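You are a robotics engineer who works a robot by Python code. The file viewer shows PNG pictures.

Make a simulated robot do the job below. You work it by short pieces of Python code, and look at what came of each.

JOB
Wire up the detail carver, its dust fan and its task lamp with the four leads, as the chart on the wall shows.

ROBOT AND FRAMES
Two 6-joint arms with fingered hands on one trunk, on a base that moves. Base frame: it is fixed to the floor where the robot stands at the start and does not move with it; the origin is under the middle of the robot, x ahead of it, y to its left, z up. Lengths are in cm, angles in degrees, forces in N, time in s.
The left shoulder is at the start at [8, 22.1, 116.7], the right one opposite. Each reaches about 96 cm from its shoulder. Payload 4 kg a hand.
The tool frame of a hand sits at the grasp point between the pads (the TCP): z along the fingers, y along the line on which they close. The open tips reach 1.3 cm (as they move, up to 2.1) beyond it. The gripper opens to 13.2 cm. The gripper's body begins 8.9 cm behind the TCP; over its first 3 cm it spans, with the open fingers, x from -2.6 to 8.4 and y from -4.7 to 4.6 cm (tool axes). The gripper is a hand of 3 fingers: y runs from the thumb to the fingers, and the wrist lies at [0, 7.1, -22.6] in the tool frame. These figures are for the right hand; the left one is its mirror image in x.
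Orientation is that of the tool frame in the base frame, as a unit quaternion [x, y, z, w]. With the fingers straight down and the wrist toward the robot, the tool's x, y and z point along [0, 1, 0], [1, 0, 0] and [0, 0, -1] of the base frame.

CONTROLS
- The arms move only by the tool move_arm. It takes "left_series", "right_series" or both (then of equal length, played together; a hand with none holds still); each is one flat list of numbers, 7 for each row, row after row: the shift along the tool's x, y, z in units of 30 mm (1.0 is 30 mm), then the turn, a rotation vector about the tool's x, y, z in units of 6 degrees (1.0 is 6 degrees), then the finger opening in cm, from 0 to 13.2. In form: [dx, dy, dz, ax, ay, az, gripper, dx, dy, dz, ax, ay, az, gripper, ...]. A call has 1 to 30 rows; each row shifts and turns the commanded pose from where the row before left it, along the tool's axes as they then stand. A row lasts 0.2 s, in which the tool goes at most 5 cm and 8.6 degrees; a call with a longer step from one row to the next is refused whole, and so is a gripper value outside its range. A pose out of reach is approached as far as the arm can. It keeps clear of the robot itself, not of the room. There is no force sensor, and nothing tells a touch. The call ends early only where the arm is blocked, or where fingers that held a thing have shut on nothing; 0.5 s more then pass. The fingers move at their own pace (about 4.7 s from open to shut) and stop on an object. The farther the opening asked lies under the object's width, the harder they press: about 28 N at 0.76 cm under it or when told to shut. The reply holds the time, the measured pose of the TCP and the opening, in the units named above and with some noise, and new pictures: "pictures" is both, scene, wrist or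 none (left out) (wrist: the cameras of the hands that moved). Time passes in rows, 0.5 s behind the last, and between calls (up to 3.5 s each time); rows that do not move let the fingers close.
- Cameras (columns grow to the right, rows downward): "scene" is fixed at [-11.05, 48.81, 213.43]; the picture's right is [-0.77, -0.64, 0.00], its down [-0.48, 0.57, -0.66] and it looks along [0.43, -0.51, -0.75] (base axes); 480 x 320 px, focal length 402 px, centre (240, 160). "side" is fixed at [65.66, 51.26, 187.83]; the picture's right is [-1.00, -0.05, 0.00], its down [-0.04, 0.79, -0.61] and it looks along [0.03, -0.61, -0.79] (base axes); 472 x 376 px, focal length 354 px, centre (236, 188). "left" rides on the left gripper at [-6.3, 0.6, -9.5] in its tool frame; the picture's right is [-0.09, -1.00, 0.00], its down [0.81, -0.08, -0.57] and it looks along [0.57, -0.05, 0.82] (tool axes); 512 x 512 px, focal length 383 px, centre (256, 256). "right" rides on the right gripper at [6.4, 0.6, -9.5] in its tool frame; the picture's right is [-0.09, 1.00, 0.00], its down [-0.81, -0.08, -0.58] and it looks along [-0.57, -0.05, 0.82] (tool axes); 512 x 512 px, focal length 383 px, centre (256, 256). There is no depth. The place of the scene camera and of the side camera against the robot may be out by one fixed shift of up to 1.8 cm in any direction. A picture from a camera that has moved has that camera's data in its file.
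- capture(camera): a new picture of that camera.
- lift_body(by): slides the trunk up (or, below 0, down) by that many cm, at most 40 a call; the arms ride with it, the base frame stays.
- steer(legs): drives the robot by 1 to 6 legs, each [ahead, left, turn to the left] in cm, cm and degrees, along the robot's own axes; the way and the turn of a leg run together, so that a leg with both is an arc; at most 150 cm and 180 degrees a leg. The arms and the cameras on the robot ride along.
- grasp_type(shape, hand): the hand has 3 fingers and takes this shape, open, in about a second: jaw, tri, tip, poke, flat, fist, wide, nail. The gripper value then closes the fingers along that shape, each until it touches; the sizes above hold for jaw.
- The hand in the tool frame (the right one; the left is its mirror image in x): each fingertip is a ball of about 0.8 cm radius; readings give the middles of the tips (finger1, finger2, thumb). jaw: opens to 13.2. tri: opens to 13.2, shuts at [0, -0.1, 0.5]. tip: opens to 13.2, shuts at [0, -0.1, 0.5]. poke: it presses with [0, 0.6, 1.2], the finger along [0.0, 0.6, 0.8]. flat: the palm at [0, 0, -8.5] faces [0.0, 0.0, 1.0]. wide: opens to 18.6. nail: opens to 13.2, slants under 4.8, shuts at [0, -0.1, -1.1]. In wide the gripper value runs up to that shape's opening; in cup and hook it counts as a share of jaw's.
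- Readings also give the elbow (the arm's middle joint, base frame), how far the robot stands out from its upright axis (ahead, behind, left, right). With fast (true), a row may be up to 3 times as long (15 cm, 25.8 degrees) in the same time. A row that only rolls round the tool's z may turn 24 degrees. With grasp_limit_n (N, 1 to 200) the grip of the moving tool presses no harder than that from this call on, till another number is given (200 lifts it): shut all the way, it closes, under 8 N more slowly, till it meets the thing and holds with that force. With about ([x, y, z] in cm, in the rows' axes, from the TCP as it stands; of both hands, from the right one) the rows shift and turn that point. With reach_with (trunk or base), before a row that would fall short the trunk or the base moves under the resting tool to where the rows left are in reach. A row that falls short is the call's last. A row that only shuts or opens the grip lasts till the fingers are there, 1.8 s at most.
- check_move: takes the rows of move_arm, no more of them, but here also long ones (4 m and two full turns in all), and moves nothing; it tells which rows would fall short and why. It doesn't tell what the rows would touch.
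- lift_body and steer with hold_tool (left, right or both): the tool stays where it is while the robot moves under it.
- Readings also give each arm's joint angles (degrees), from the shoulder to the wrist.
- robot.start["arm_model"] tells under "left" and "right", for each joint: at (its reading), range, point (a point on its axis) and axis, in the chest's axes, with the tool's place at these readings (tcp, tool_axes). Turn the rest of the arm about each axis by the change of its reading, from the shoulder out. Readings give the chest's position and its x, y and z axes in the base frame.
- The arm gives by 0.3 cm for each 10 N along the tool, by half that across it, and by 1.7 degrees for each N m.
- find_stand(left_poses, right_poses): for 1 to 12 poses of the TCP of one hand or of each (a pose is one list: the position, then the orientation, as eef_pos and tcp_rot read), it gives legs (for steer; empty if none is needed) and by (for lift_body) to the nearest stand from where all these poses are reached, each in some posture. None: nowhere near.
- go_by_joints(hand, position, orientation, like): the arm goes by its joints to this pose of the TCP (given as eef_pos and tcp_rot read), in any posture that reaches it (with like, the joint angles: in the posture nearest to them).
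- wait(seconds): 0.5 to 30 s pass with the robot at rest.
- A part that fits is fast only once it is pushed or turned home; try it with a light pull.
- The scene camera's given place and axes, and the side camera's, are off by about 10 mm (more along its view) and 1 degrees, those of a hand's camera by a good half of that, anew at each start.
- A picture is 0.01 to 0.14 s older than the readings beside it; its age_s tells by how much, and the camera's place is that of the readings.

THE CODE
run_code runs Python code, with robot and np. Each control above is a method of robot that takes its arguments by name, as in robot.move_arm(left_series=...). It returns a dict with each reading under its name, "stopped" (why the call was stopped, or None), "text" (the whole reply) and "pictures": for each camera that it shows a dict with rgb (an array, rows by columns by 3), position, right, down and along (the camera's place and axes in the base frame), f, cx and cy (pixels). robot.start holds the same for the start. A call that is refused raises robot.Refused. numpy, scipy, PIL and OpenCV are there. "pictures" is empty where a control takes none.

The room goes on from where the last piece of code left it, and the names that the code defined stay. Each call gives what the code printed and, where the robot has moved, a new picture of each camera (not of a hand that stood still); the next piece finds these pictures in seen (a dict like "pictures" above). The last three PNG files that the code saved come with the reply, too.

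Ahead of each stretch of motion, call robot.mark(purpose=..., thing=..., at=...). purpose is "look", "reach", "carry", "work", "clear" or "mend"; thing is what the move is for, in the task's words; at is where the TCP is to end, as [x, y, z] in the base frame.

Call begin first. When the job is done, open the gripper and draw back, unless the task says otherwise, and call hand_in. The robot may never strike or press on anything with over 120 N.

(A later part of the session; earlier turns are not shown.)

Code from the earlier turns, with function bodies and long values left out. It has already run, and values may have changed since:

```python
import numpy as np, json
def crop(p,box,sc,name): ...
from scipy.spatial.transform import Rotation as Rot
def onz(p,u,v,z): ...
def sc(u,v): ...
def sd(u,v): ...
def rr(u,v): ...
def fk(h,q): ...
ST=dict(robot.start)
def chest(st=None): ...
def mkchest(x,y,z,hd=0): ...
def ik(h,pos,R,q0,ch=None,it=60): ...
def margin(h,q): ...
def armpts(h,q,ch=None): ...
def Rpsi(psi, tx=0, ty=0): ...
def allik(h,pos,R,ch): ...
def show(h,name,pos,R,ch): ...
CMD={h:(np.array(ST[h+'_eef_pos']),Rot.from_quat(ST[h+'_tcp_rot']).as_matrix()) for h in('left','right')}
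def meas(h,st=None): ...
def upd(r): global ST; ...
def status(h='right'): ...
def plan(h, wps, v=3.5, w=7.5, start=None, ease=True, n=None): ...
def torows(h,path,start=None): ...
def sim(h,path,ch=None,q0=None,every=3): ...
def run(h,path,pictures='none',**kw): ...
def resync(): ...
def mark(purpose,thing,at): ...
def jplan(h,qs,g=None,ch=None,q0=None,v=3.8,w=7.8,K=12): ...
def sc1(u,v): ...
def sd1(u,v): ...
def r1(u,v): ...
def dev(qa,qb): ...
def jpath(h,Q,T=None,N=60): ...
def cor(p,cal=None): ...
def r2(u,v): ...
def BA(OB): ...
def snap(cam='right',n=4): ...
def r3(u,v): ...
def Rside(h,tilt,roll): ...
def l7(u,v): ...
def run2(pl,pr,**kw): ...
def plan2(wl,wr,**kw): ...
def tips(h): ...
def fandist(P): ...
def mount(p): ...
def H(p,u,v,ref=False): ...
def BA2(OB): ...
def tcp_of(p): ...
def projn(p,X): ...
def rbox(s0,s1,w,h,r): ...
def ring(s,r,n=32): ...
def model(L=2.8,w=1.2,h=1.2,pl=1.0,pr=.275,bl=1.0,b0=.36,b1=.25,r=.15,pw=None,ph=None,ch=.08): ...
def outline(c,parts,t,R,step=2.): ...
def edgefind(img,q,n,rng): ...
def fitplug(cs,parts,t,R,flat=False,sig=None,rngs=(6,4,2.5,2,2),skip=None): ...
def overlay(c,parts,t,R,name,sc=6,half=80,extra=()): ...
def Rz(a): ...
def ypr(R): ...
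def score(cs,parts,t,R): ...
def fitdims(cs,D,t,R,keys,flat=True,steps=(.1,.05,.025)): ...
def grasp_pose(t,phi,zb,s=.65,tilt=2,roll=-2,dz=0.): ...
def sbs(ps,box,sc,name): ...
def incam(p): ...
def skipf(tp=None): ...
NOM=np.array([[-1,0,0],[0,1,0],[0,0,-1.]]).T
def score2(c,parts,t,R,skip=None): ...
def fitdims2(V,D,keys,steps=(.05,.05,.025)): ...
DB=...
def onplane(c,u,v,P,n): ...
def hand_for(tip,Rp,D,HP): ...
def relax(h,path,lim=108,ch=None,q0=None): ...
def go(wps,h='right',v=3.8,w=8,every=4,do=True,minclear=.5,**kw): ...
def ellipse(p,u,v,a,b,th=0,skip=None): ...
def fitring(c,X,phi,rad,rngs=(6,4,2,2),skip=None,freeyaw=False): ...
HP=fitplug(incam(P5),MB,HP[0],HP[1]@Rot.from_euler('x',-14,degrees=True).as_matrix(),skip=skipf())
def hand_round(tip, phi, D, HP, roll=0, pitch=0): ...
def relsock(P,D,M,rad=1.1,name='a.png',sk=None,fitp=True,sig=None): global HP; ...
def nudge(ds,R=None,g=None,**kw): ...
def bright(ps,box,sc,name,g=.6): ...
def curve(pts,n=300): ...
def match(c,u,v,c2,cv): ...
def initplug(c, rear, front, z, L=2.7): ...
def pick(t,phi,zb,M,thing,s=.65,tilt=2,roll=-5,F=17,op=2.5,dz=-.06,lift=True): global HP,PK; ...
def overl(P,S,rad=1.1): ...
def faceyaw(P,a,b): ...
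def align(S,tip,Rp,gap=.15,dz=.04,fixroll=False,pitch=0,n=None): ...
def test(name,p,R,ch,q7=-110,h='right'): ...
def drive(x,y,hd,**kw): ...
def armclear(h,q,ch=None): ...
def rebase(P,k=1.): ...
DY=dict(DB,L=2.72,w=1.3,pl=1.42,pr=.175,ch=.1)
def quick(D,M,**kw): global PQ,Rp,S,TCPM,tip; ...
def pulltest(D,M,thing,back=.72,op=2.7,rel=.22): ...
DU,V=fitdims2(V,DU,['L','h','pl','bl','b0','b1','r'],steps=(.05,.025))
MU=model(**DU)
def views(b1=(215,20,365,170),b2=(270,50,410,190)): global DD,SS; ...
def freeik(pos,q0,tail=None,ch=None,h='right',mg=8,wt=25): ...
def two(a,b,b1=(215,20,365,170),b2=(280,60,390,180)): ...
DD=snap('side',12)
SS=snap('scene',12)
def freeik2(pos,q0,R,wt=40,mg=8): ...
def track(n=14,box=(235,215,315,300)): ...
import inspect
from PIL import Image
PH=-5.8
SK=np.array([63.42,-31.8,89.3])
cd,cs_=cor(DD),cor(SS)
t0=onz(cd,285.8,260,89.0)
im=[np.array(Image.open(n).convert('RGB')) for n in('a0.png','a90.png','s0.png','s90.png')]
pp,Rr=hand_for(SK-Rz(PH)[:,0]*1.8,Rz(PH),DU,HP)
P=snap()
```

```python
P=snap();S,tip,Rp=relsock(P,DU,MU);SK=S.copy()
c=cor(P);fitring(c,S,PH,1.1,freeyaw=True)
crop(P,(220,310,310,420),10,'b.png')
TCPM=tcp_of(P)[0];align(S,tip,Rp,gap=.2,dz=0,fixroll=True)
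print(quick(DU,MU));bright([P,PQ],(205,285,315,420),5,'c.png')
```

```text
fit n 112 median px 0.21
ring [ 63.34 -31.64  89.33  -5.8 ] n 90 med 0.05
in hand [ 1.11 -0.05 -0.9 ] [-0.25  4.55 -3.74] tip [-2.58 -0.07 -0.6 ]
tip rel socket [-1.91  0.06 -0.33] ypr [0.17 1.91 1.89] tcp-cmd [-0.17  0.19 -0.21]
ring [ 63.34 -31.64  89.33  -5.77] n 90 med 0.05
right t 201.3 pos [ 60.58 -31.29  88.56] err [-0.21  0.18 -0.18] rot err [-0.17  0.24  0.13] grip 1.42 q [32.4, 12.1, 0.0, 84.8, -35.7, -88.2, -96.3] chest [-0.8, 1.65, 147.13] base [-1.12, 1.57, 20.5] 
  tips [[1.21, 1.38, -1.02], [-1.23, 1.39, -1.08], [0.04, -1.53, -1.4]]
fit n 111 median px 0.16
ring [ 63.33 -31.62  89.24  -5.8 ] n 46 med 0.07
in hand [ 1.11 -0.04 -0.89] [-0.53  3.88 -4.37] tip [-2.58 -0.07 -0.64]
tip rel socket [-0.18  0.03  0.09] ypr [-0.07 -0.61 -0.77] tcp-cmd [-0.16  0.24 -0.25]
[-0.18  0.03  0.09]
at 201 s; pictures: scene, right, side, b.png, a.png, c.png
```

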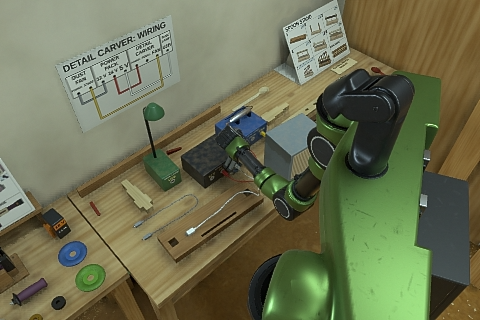

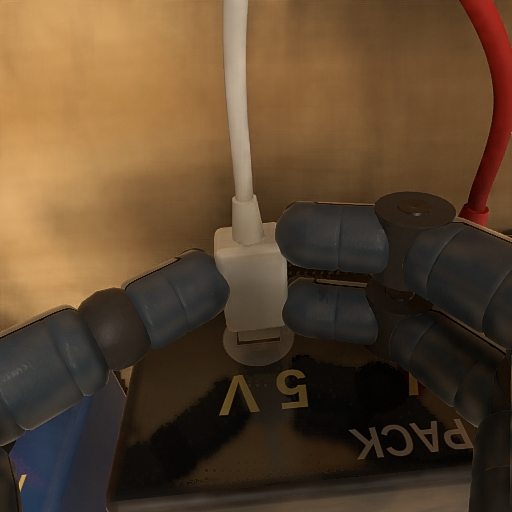

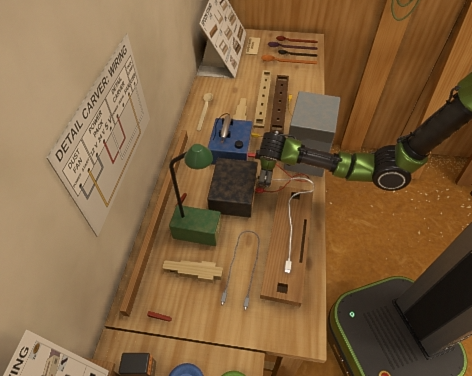

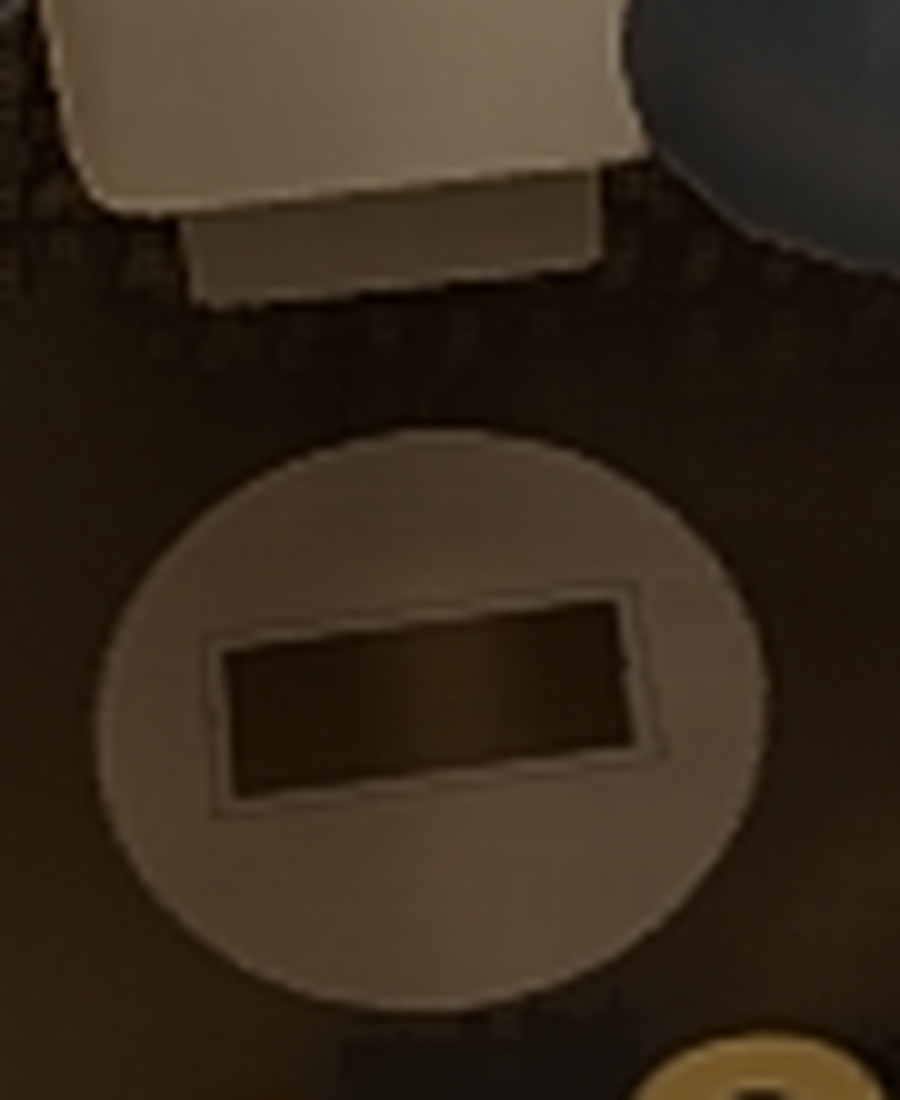

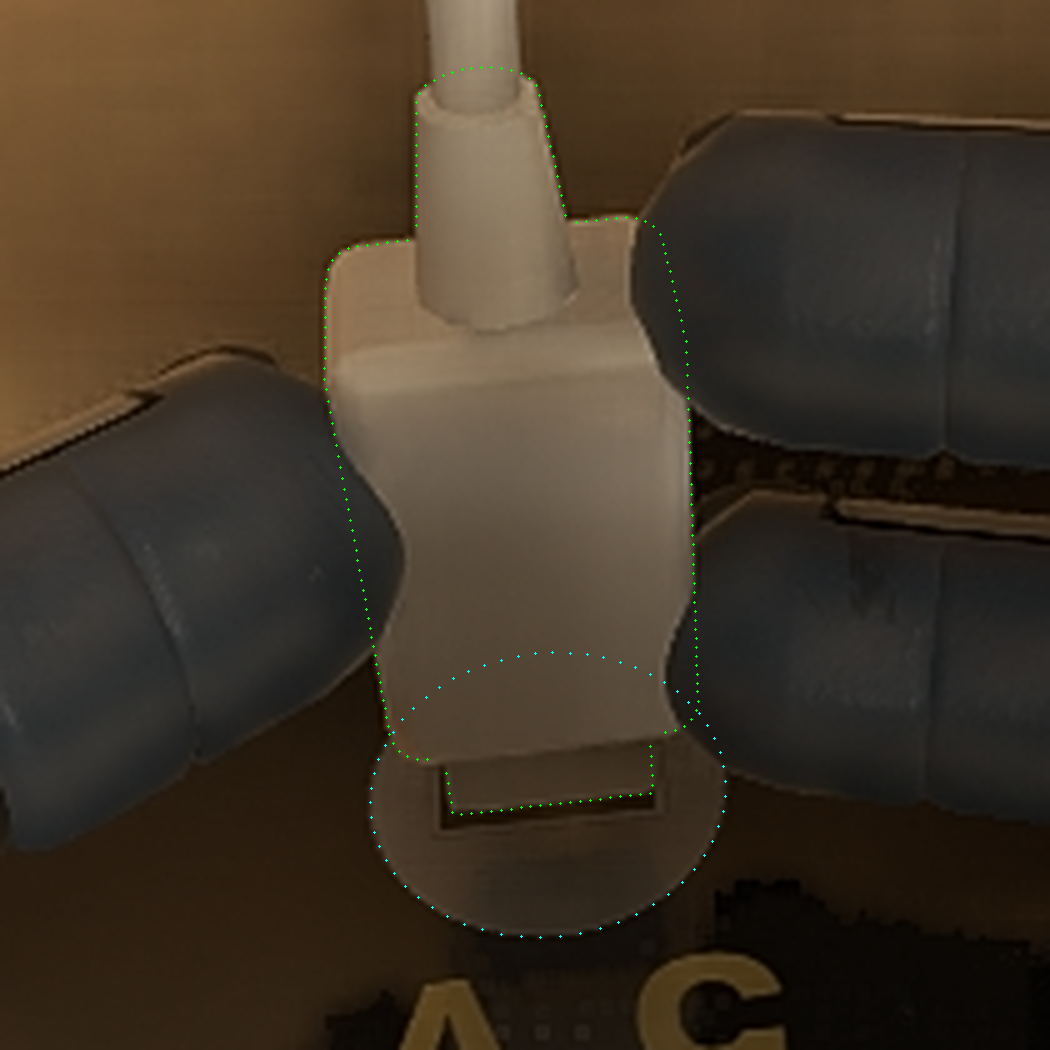

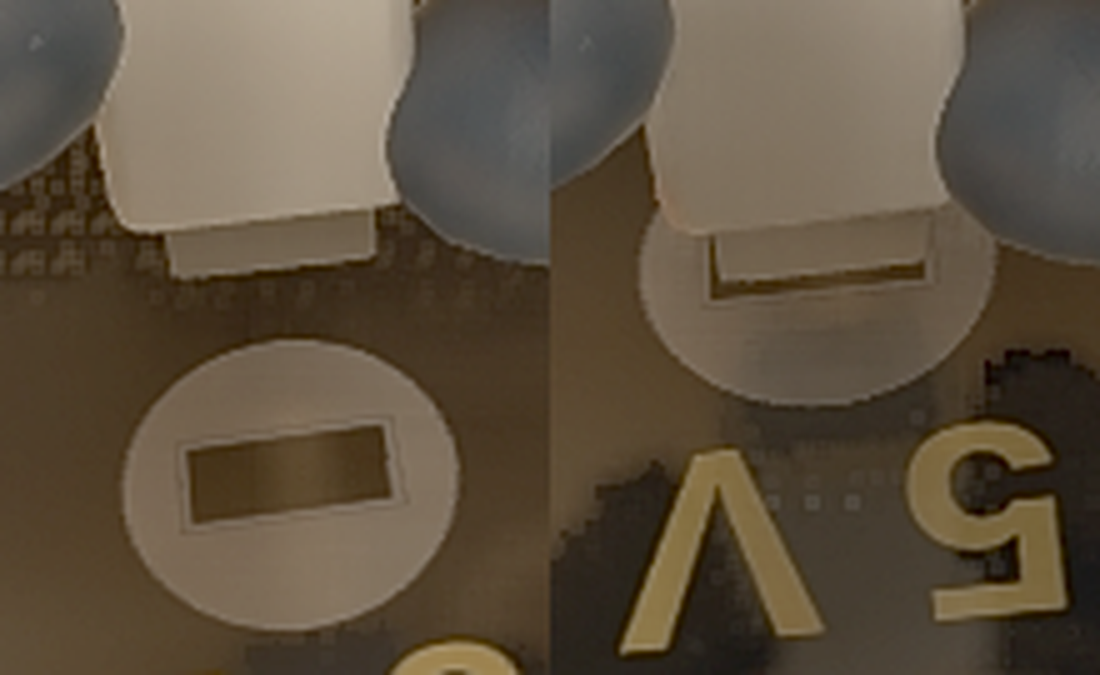

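```python
mark('work','white plug into PACK 5 V',CMD['right'][0]+Rz(PH)[:,0]*1.0)
Pa=PQ;nudge([(.12,-.03,-.04),(.42,-.03,-.04),(.72,-.03,-.04)])
print(quick(DU,MU));bright([Pa,PQ],(205,265,345,400),4,'c.png')
```

```text
right t 202.3 pos [ 61.06 -31.31  88.58] err [-0.44  0.27 -0.12] rot err [-0.17  0.24  0.13] grip 1.42 q [32.2, 13.0, 0.0, 83.4, -35.8, -88.0, -95.9] chest [-0.92, 1.59, 147.2] base [-1.13, 1.57, 20.5] 
  tips [[1.21, 1.38, -1.02], [-1.23, 1.39, -1.08], [0.04, -1.53, -1.4]]
fit n 107 median px 0.13
ring [ 63.36 -31.63  89.39  -5.8 ] n 44 med 0.09
in hand [ 1.15 -0.04 -0.87] [-0.27  3.8  -4.17] tip [-2.54 -0.06 -0.62]
tip rel socket [0.22 0.07 0.03] ypr [ 0.01 -0.62 -0.63] tcp-cmd [-0.41  0.3  -0.1 ]
[0.22 0.07 0.03]
at 202 s; pictures: scene, right, side, a.png, c.png
```

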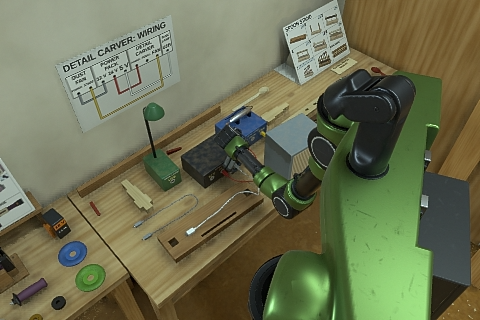

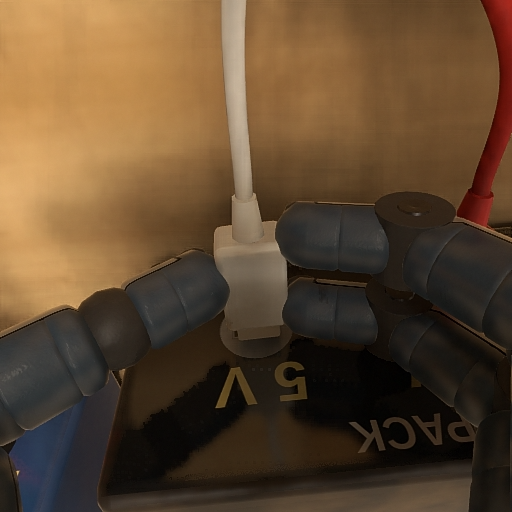

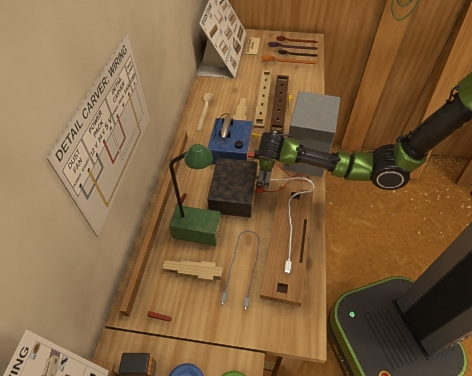

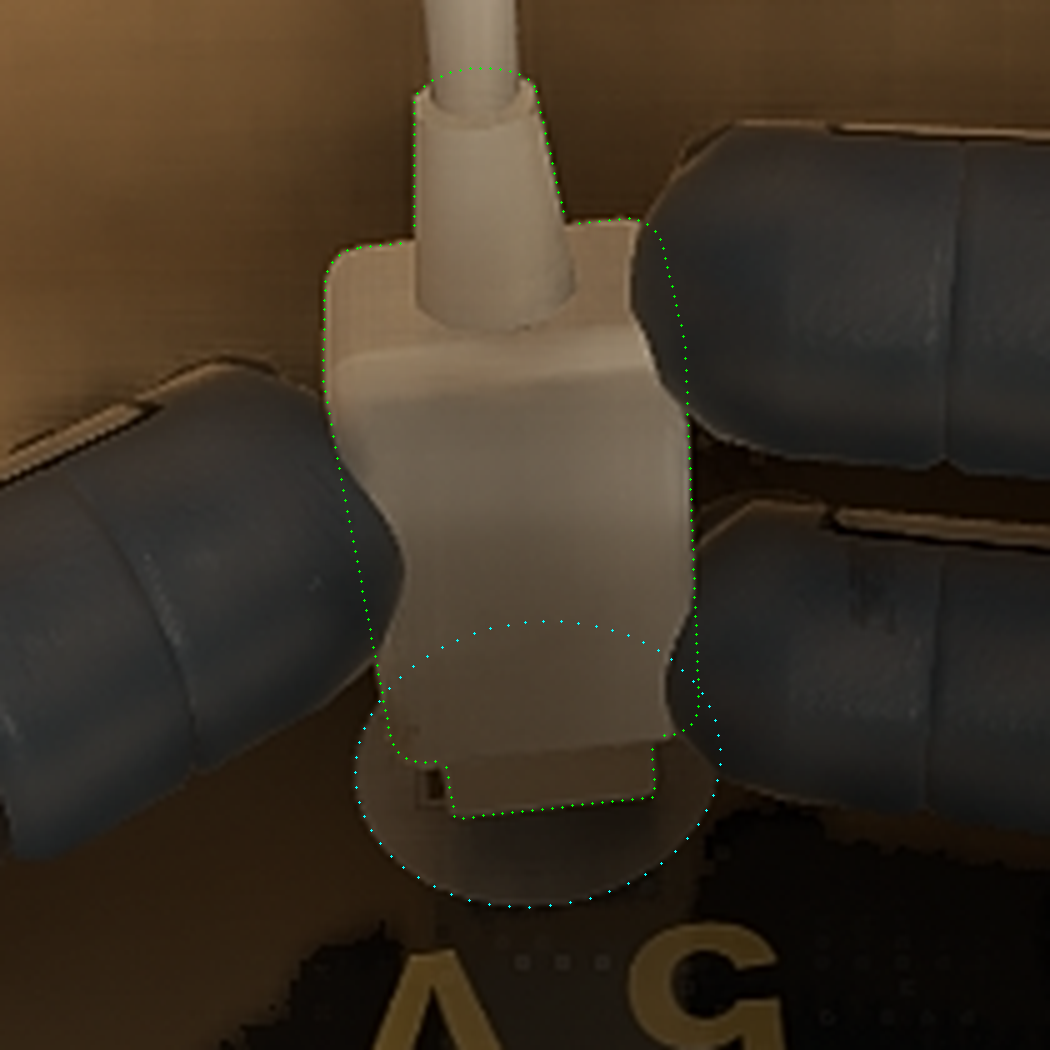

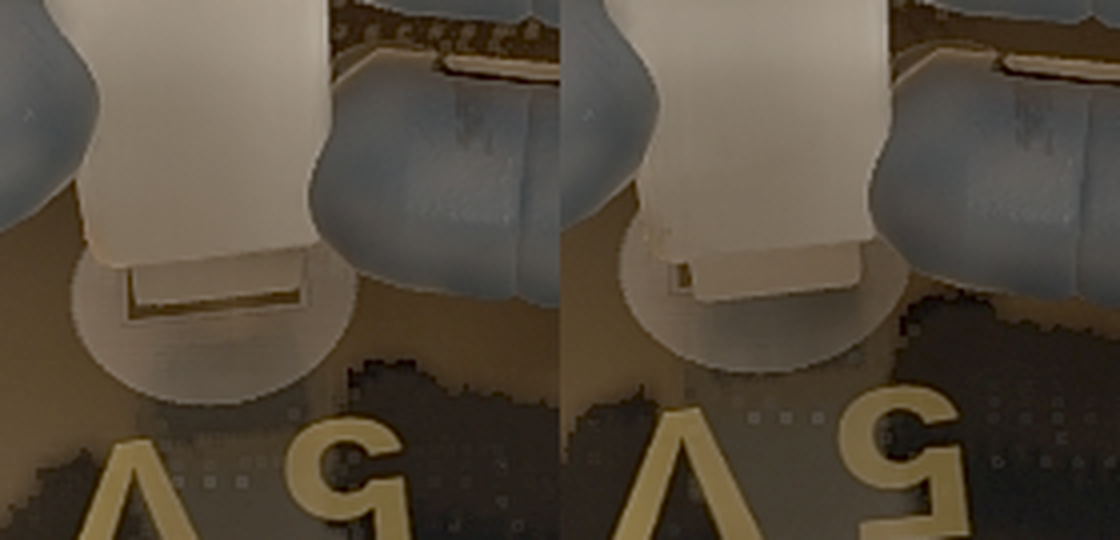

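```python
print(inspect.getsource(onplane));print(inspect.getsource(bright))
def avg(cam='right',n=6):
    Ps=[snap(cam) for _ in range(n)];P=dict(Ps[-1]);P['rgb']=np.mean([p['rgb'] for p in Ps],0);return P
A=avg()
def enh(P,box,sc,name):
    a=np.array(P['rgb'],float)[box[1]:box[3],box[0]:box[2]];lo,hi=np.percentile(a,1),np.percentile(a,99)
    Image.fromarray(np.uint8(np.clip((a-lo)/(hi-lo),0,1)*255)).resize((int((box[2]-box[0])*sc),int((box[3]-box[1])*sc)),Image.BICUBIC).save(name)
enh(A,(215,310,295,370),12,'a.png');enh(Pa,(215,310,295,370),12,'b.png')
c=cor(P);n=Rz(PH)[:,0]
def onface(c,u,v,S):
    d=c['along']+c['right']*(u-c['cx'])/c['f']+c['down']*(v-c['cy'])/c['f'];n=Rz(PH)[:,0]
    X=c['position']+d*((S-c['position'])@n)/(d@n);return (X-S)@Rz(PH)
for u,v in[(221,652),(617,599),(634,744),(234,798),(203,635),(635,578),(668,752),(216,818)]:
    print(onface(c,220+u/10,310+v/10,SK))
```

```text
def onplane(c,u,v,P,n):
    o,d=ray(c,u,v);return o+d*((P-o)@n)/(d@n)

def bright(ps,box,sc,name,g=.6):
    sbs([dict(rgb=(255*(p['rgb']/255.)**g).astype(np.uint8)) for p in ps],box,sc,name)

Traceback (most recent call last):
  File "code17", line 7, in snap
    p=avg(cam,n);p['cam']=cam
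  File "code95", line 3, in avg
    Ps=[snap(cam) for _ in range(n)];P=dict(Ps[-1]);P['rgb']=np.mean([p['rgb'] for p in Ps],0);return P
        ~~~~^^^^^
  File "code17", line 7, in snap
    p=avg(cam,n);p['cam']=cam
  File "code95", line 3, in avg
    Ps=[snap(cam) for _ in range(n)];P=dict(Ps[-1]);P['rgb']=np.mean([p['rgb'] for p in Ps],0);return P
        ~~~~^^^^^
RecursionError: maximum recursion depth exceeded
at 202 s; pictures: none, as the robot has not moved
```

```python
import linecache,re
def avg(cam,n=6):
    ps=[robot.capture(camera=cam)['pictures'][cam] for i in range(n)]
    p=dict(ps[-1]); p['rgb']=np.mean([q['rgb'].astype(float) for q in ps],0).round().astype(np.uint8)
    for k in('position','right','down','along'): p[k]=np.mean([q[k] for q in ps],0)
    return p
A_=snap(n=8)
def enh(P,box,sc,name):
    a=np.array(P['rgb'],float)[box[1]:box[3],box[0]:box[2]];lo,hi=np.percentile(a,1),np.percentile(a,99)
    Image.fromarray(np.uint8(np.clip((a-lo)/(hi-lo),0,1)*255)).resize((int((box[2]-box[0])*sc),int((box[3]-box[1])*sc)),Image.BICUBIC).save(name)
enh(A_,(215,310,295,370),12,'a.png');enh(Pa,(215,310,295,370),12,'b.png')
c=cor(P)
def onface(c,u,v,S): return (onplane(c,u,v,S,Rz(PH)[:,0])-S)@Rz(PH)
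np.set_printoptions(precision=3)
for u,v in[(221,652),(617,599),(634,744),(234,798),(203,635),(635,578),(668,752),(216,818)]:
    print(onface(c,220+u/10,310+v/10,SK))
np.set_printoptions(precision=2)
```

```text
[-0.    -0.668 -0.294]
[-0.     0.671 -0.293]
[0.    0.64  0.265]
[-0.    -0.665  0.264]
[ 0.    -0.724 -0.37 ]
[ 0.     0.743 -0.367]
[-0.     0.744  0.311]
[-0.    -0.728  0.328]
at 202 s; pictures: a.png, b.png
```

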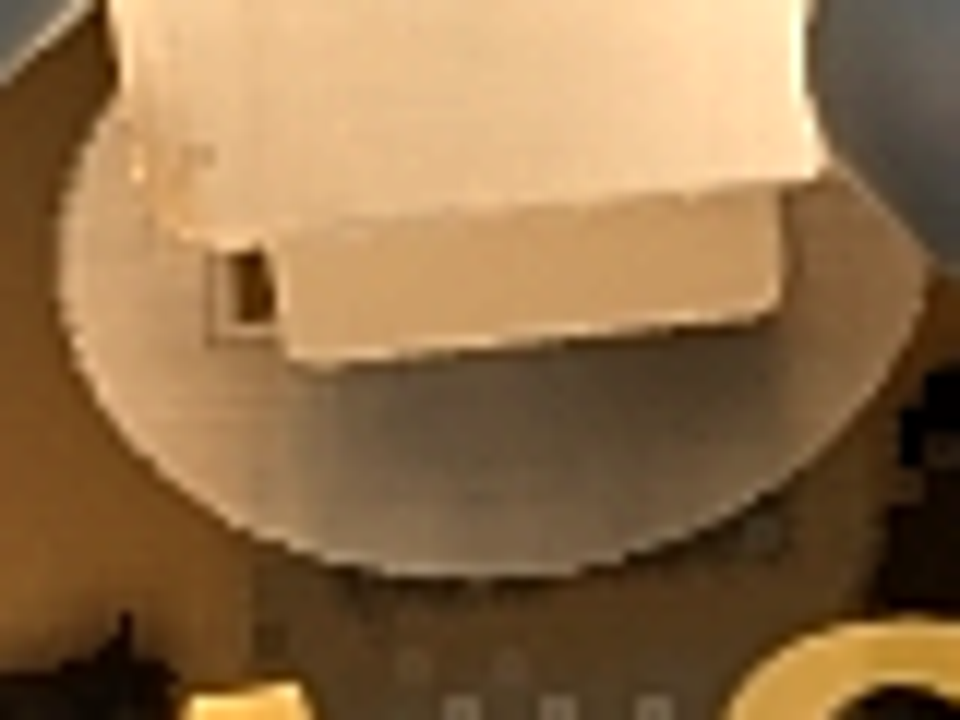

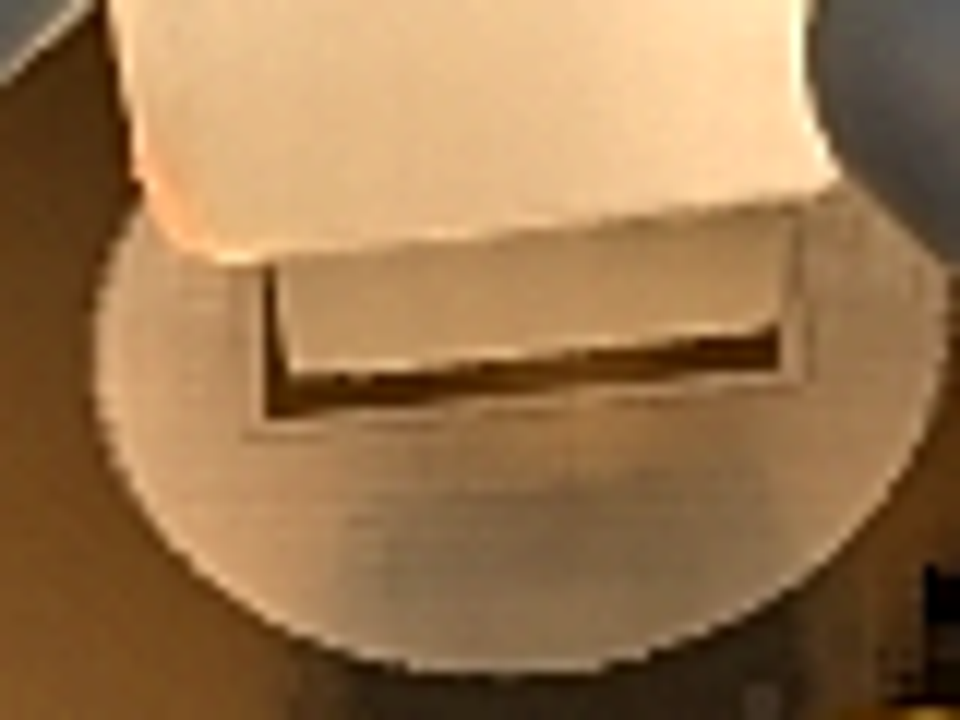

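```python
S,tip,Rp=relsock(A_,DU,MU);c=cor(A_)
np.set_printoptions(precision=3)
for u,v in[(295,370),(781,313),(232,326),(211,345)]:
    print(onface(c,215+u/12,310+v/12,S))
print((c['position']-S)@Rz(PH))
np.set_printoptions(precision=2)
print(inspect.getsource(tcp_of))
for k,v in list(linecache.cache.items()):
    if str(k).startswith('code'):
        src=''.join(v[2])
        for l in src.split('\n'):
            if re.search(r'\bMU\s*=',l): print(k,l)
```

```text
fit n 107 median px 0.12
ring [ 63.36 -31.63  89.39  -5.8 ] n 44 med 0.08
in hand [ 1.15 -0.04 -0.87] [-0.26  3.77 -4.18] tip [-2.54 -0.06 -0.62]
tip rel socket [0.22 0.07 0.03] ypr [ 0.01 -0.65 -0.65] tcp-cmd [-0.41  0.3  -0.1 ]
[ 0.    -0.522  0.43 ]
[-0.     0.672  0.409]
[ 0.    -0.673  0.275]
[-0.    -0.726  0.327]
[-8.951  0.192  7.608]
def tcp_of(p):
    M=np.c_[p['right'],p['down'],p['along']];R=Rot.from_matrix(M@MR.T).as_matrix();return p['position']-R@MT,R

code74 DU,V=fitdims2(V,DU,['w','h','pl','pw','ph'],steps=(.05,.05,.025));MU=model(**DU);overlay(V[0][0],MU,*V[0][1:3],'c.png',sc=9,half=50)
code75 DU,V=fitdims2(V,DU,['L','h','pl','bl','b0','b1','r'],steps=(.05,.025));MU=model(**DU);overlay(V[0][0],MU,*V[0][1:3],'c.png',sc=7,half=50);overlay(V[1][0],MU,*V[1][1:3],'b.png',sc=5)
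at 202 s; pictures: a.png
```

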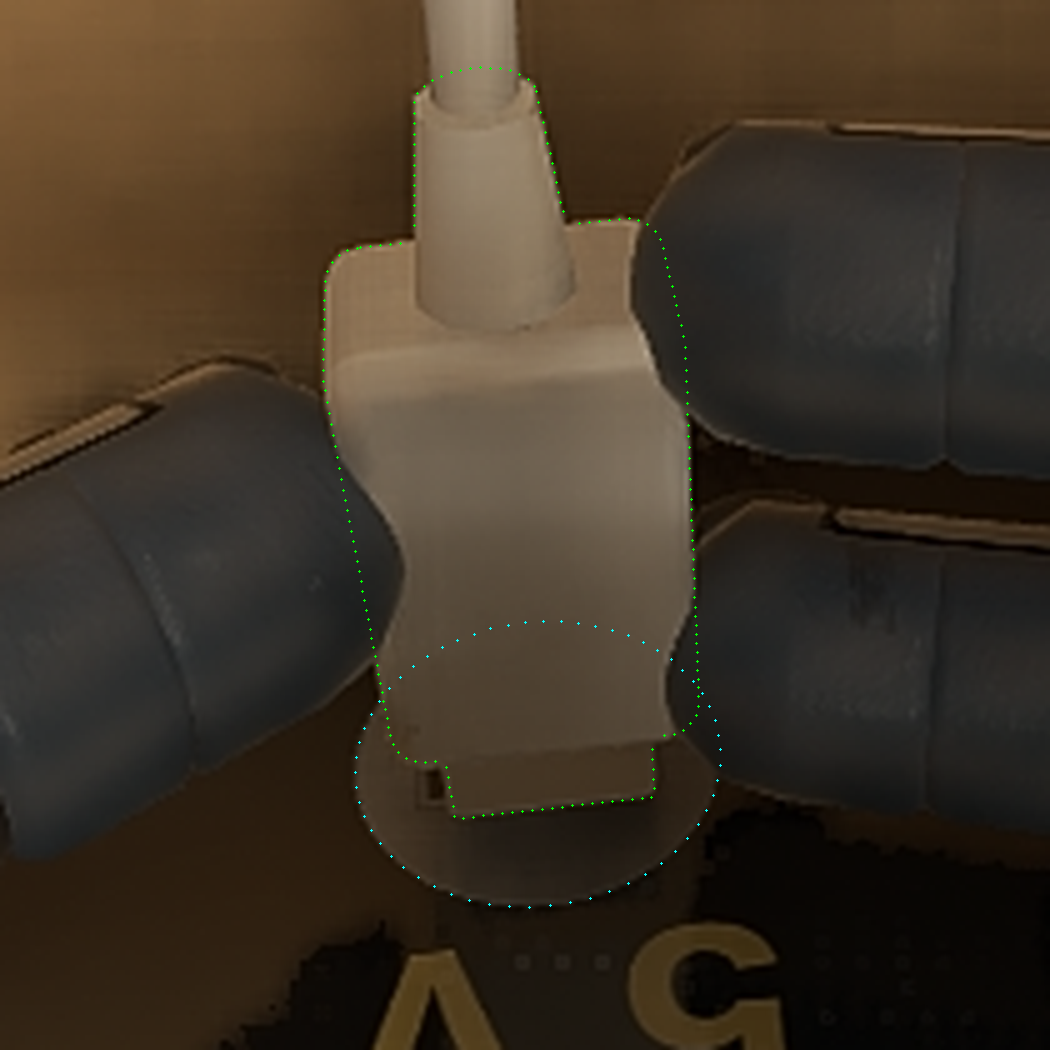

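```python
DU={k:v*.985 for k,v in DU.items()};MU=model(**DU)
cp=incam(A_)['position'];HP=(cp+(HP[0]-cp)*.985,HP[1])
nudge([(-.38,0,-.04),(-.42,-.05,-.19)])
print(quick(DU,MU));enh(PQ,(215,310,295,370),12,'b.png')
```

```text
right t 203.3 pos [ 61.03 -31.43  88.54] err [-0.05  0.15  0.03] rot err [-0.07  0.11  0.36] grip 1.42 q [32.4, 12.6, 0.0, 83.9, -35.7, -87.8, -96.0] chest [-0.84, 1.61, 147.13] base [-1.11, 1.57, 20.5] 
  tips [[1.21, 1.38, -1.02], [-1.23, 1.39, -1.08], [0.04, -1.53, -1.4]]
fit n 113 median px 0.17
ring [ 63.46 -31.65  89.18  -5.8 ] n 45 med 0.08
in hand [ 1.19 -0.03 -1.  ] [-0.49  3.67 -4.64] tip [-2.45 -0.06 -0.77]
tip rel socket [0.02 0.01 0.04] ypr [-0.06 -0.86 -1.06] tcp-cmd [ 0.01  0.28 -0.24]
[0.02 0.01 0.04]
at 203 s; pictures: scene, side, a.png, b.png
```

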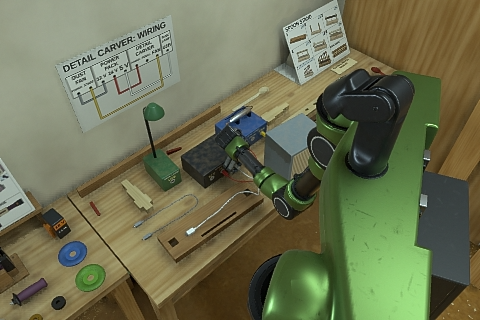

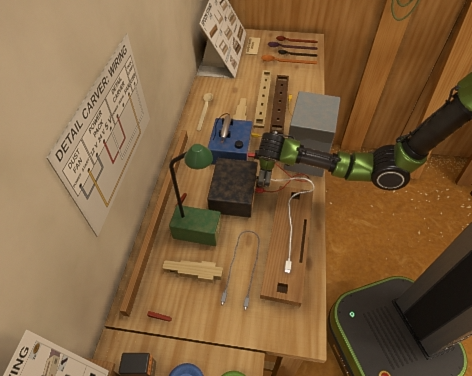

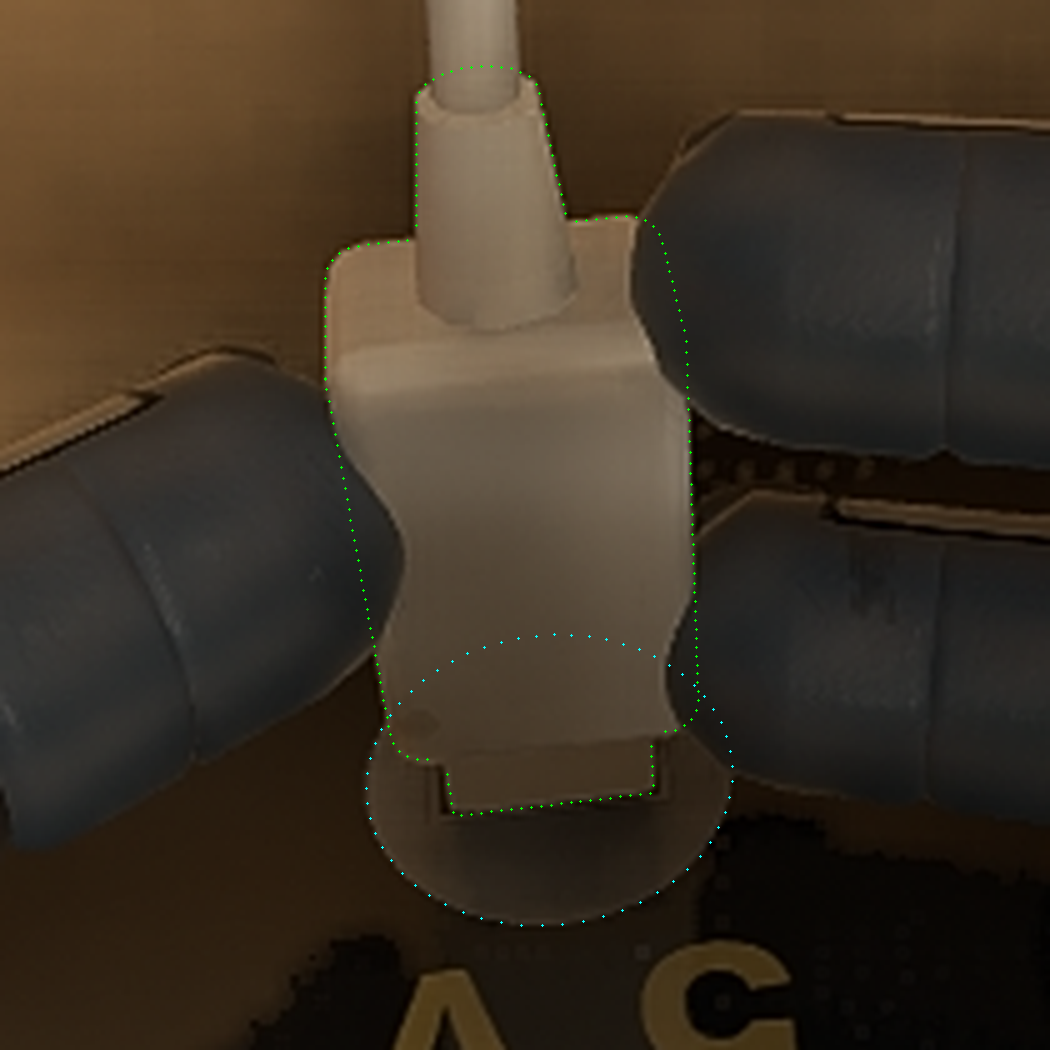

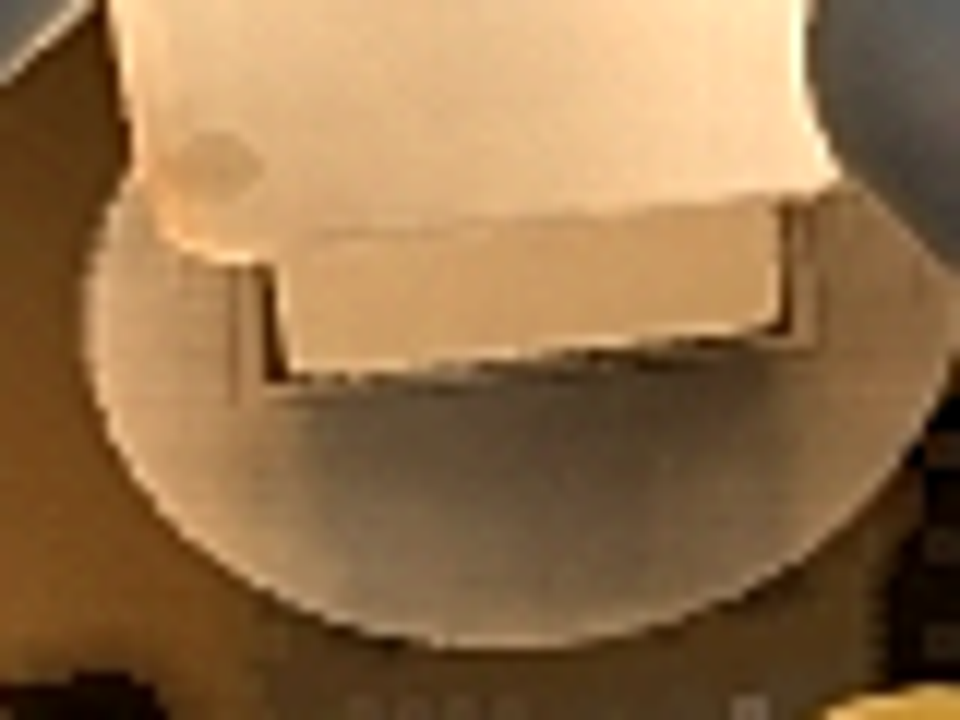

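```python
Pa=PQ;nudge([(.1,0,-.05),(.4,-.01,-.06),(.75,-.02,-.06)])
print(quick(DU,MU));enh(PQ,(215,270,345,380),7,'b.png')
```

```text
right t 204.2 pos [ 61.41 -31.42  88.4 ] err [-0.41  0.26 -0.05] rot err [-0.17  0.35  0.13] grip 1.41 q [32.4, 13.6, 0.0, 82.2, -35.8, -87.5, -95.7] chest [-0.98, 1.69, 147.13] base [-1.13, 1.57, 20.5] 
  tips [[1.21, 1.38, -1.02], [-1.23, 1.39, -1.08], [0.04, -1.53, -1.4]]
fit n 103 median px 0.15
ring [ 63.38 -31.74  89.39  -5.8 ] n 41 med 0.1
in hand [ 1.24 -0.03 -1.03] [-0.52  7.56 -4.13] tip [-2.37 -0.06 -0.55]
tip rel socket [ 0.34 -0.03 -0.3 ] ypr [ 0.06  3.19 -0.6 ] tcp-cmd [-0.42  0.16 -0.08]
[ 0.34 -0.03 -0.3 ]
at 204 s; pictures: scene, right, side, a.png, b.png
```

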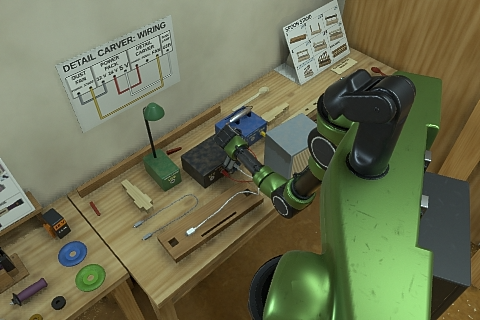

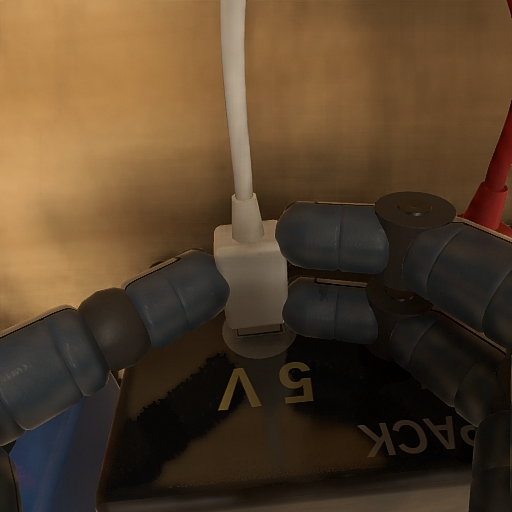

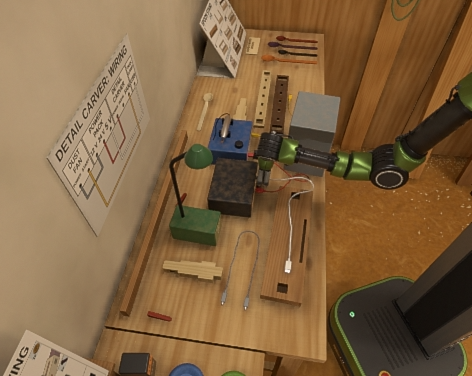

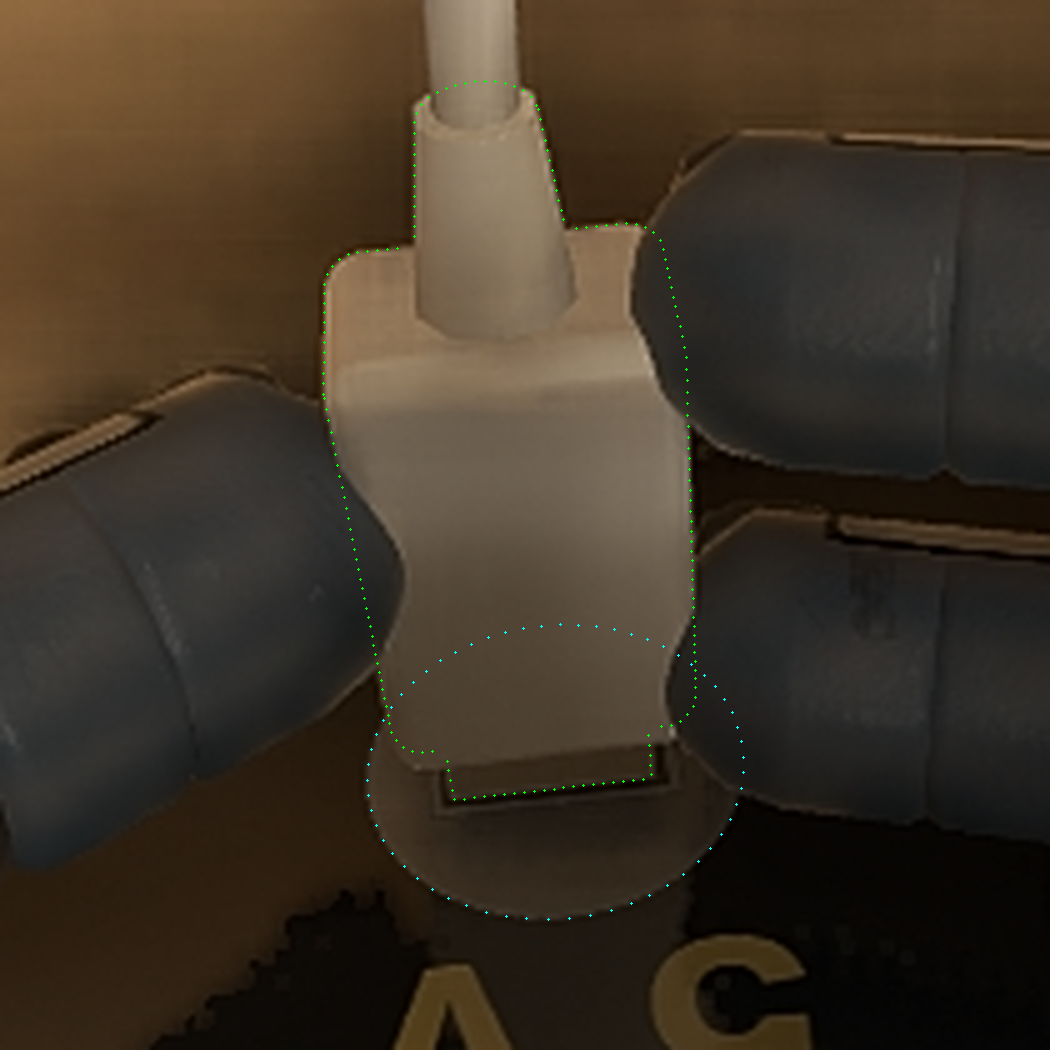

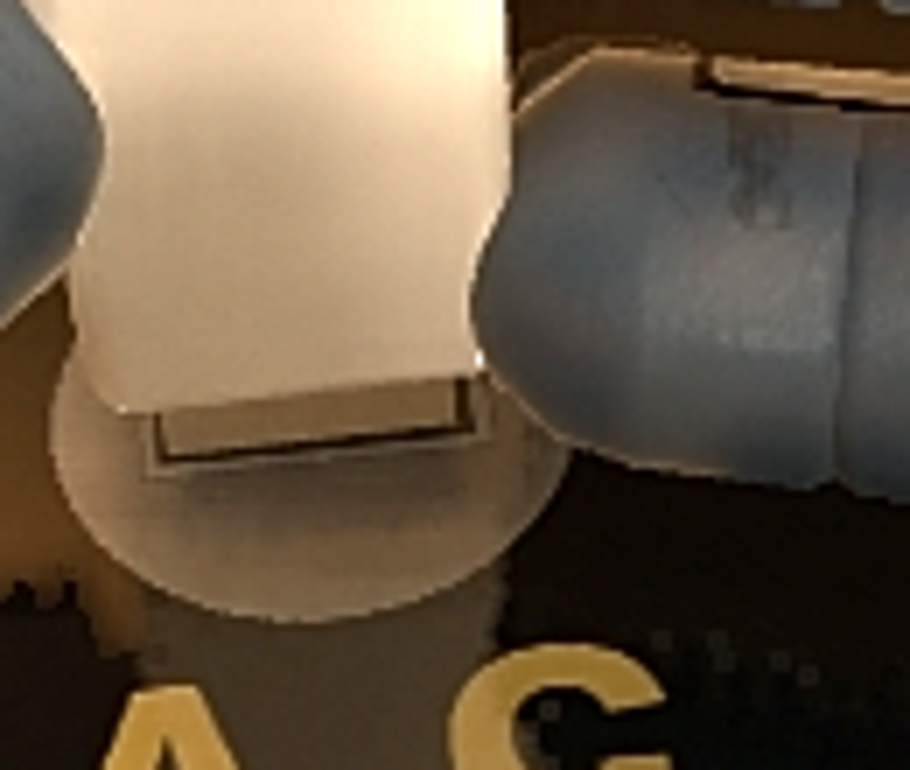

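```python
print([ (m.min(0),m.max(0)) for m in MU])
MUb=[m for m in MU if m[:,0].max()<DU['L']+.1]
HP=(np.array([1.2,-.03,-1.]),NOM@Rot.from_euler('ZYX',[-.5,3.7,-4.5],degrees=True).as_matrix())
relsock(Pa,DU,MUb,sig=[.1,.1,.1,3,3,3])
print(quick(DU,MUb))
```

```text
[(array([ 0.  , -0.86, -0.58]), array([2.81, 0.86, 0.58])), (array([-1.03, -0.39, -0.39]), array([0.  , 0.39, 0.39])), (array([ 2.81, -0.6 , -0.22]), array([3.64, 0.6 , 0.22]))]
fit n 93 median px 0.16
ring [ 63.46 -31.65  89.18  -5.8 ] n 44 med 0.08
in hand [ 1.18 -0.03 -0.98] [-0.47  2.79 -5.02] tip [-2.46 -0.06 -0.8 ]
tip rel socket [0.03 0.01 0.07] ypr [-0.1  -1.74 -1.44] tcp-cmd [-0.74  0.3  -0.18]
fit n 103 median px 0.17
ring [ 63.38 -31.74  89.39  -5.8 ] n 41 med 0.09
in hand [ 1.23 -0.03 -0.96] [-0.11  3.36 -4.4 ] tip [-2.4  -0.04 -0.75]
tip rel socket [ 0.36 -0.02 -0.1 ] ypr [ 0.22 -1.02 -0.91] tcp-cmd [-0.42  0.16 -0.08]
[ 0.36 -0.02 -0.1 ]
at 204 s; pictures: a.png
```

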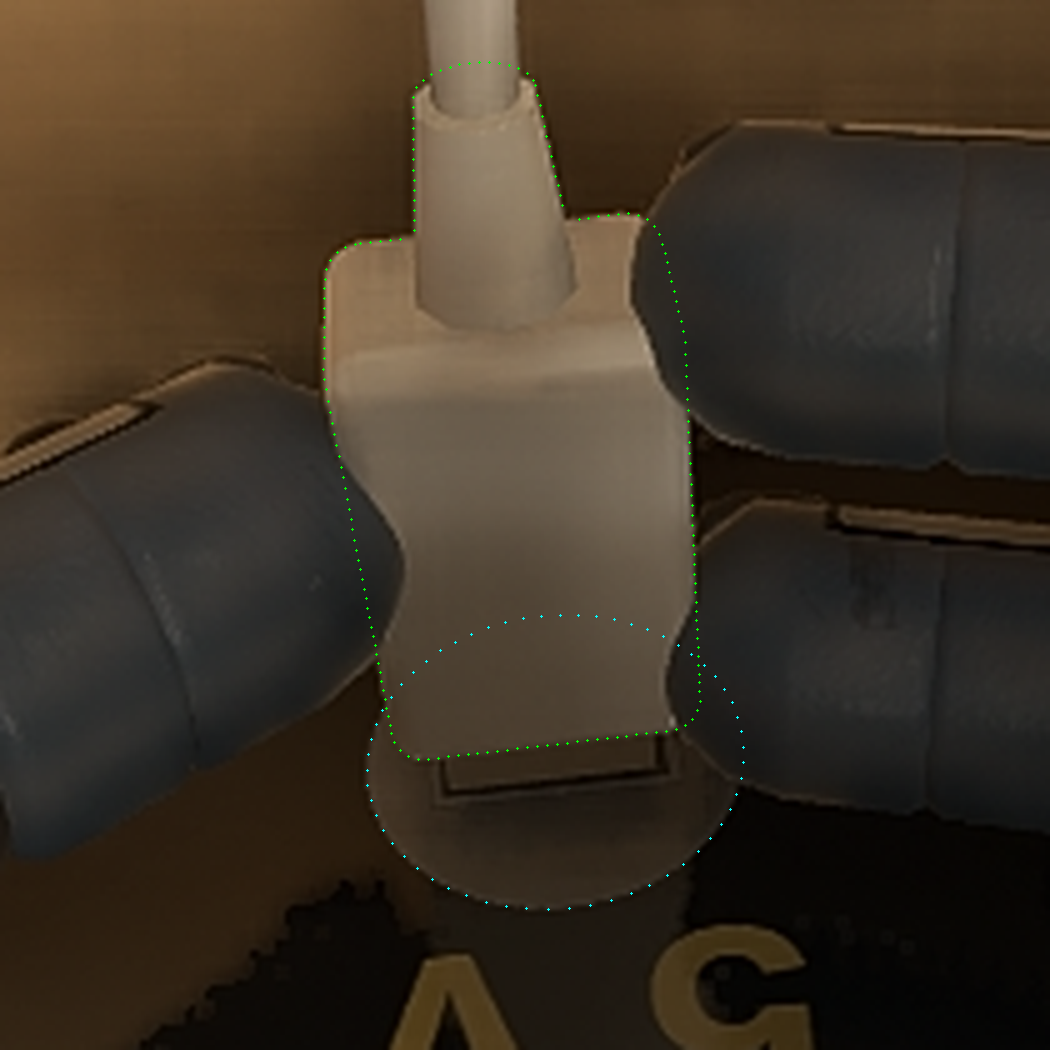

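```python
print(DB,DY)
n_=Rz(PH)[:,0];print([(S-np.array(t))@n_ for t in ST['right_fingertips']])
CIN=CMD['right'];HPin=HP
mark('mend','white plug, grip it farther back',CIN[0]+Rz(PH)@[-1.4,0,-3.65])
nudge([(-.7,0,0),(-1.3,0,-.3),(-1.4,0,-1.6),(-1.4,0,-2.9),(-1.4,0,-3.55)])
print(ST['right_fingertips'])
P=snap();HP=fitplug(incam(P),MU,*HP,skip=skipf(),sig=[.1,.1,.1,3,3,3]);p,Rt=tcp_of(P);print(p+Rt@HP[0],ypr(Rt@HP[1]),HP[0])
enh(P,(140,100,400,400),3.5,'b.png')
```

```text
{'L': 2.7, 'w': 1.31, 'h': 1.3, 'pl': 0.95, 'bl': 1.02, 'pr': 0.275, 'b0': 0.41, 'b1': 0.28, 'r': 0.18, 'ch': 0.1} {'L': 2.72, 'w': 1.3, 'h': 1.3, 'pl': 1.42, 'bl': 1.02, 'pr': 0.175, 'b0': 0.41, 'b1': 0.28, 'r': 0.18, 'ch': 0.1}
[np.float64(65.20138213907535), np.float64(67.62990163158943), np.float64(66.07131874360266)]
right t 205.8 pos [ 60.32 -31.63  84.94] err [-0.11 -0.09  0.04] rot err [ 0.73 -0.15  0.04] grip 1.37 q [33.1, 12.1, 0.0, 78.9, -35.1, -83.0, -93.2] chest [-0.96, 1.61, 147.07] base [-1.12, 1.56, 20.5] 
  tips [[1.21, 1.38, -1.02], [-1.23, 1.39, -1.08], [0.04, -1.53, -1.4]]
[[1.21, 1.38, -1.02], [-1.23, 1.39, -1.08], [0.04, -1.53, -1.4]]
fit n 93 median px 0.17
[ 59.14 -31.48  85.92] [-6.61 -1.12 -0.35] [ 1.18 -0.03 -0.99]
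at 206 s; pictures: scene, right, side, b.png
```

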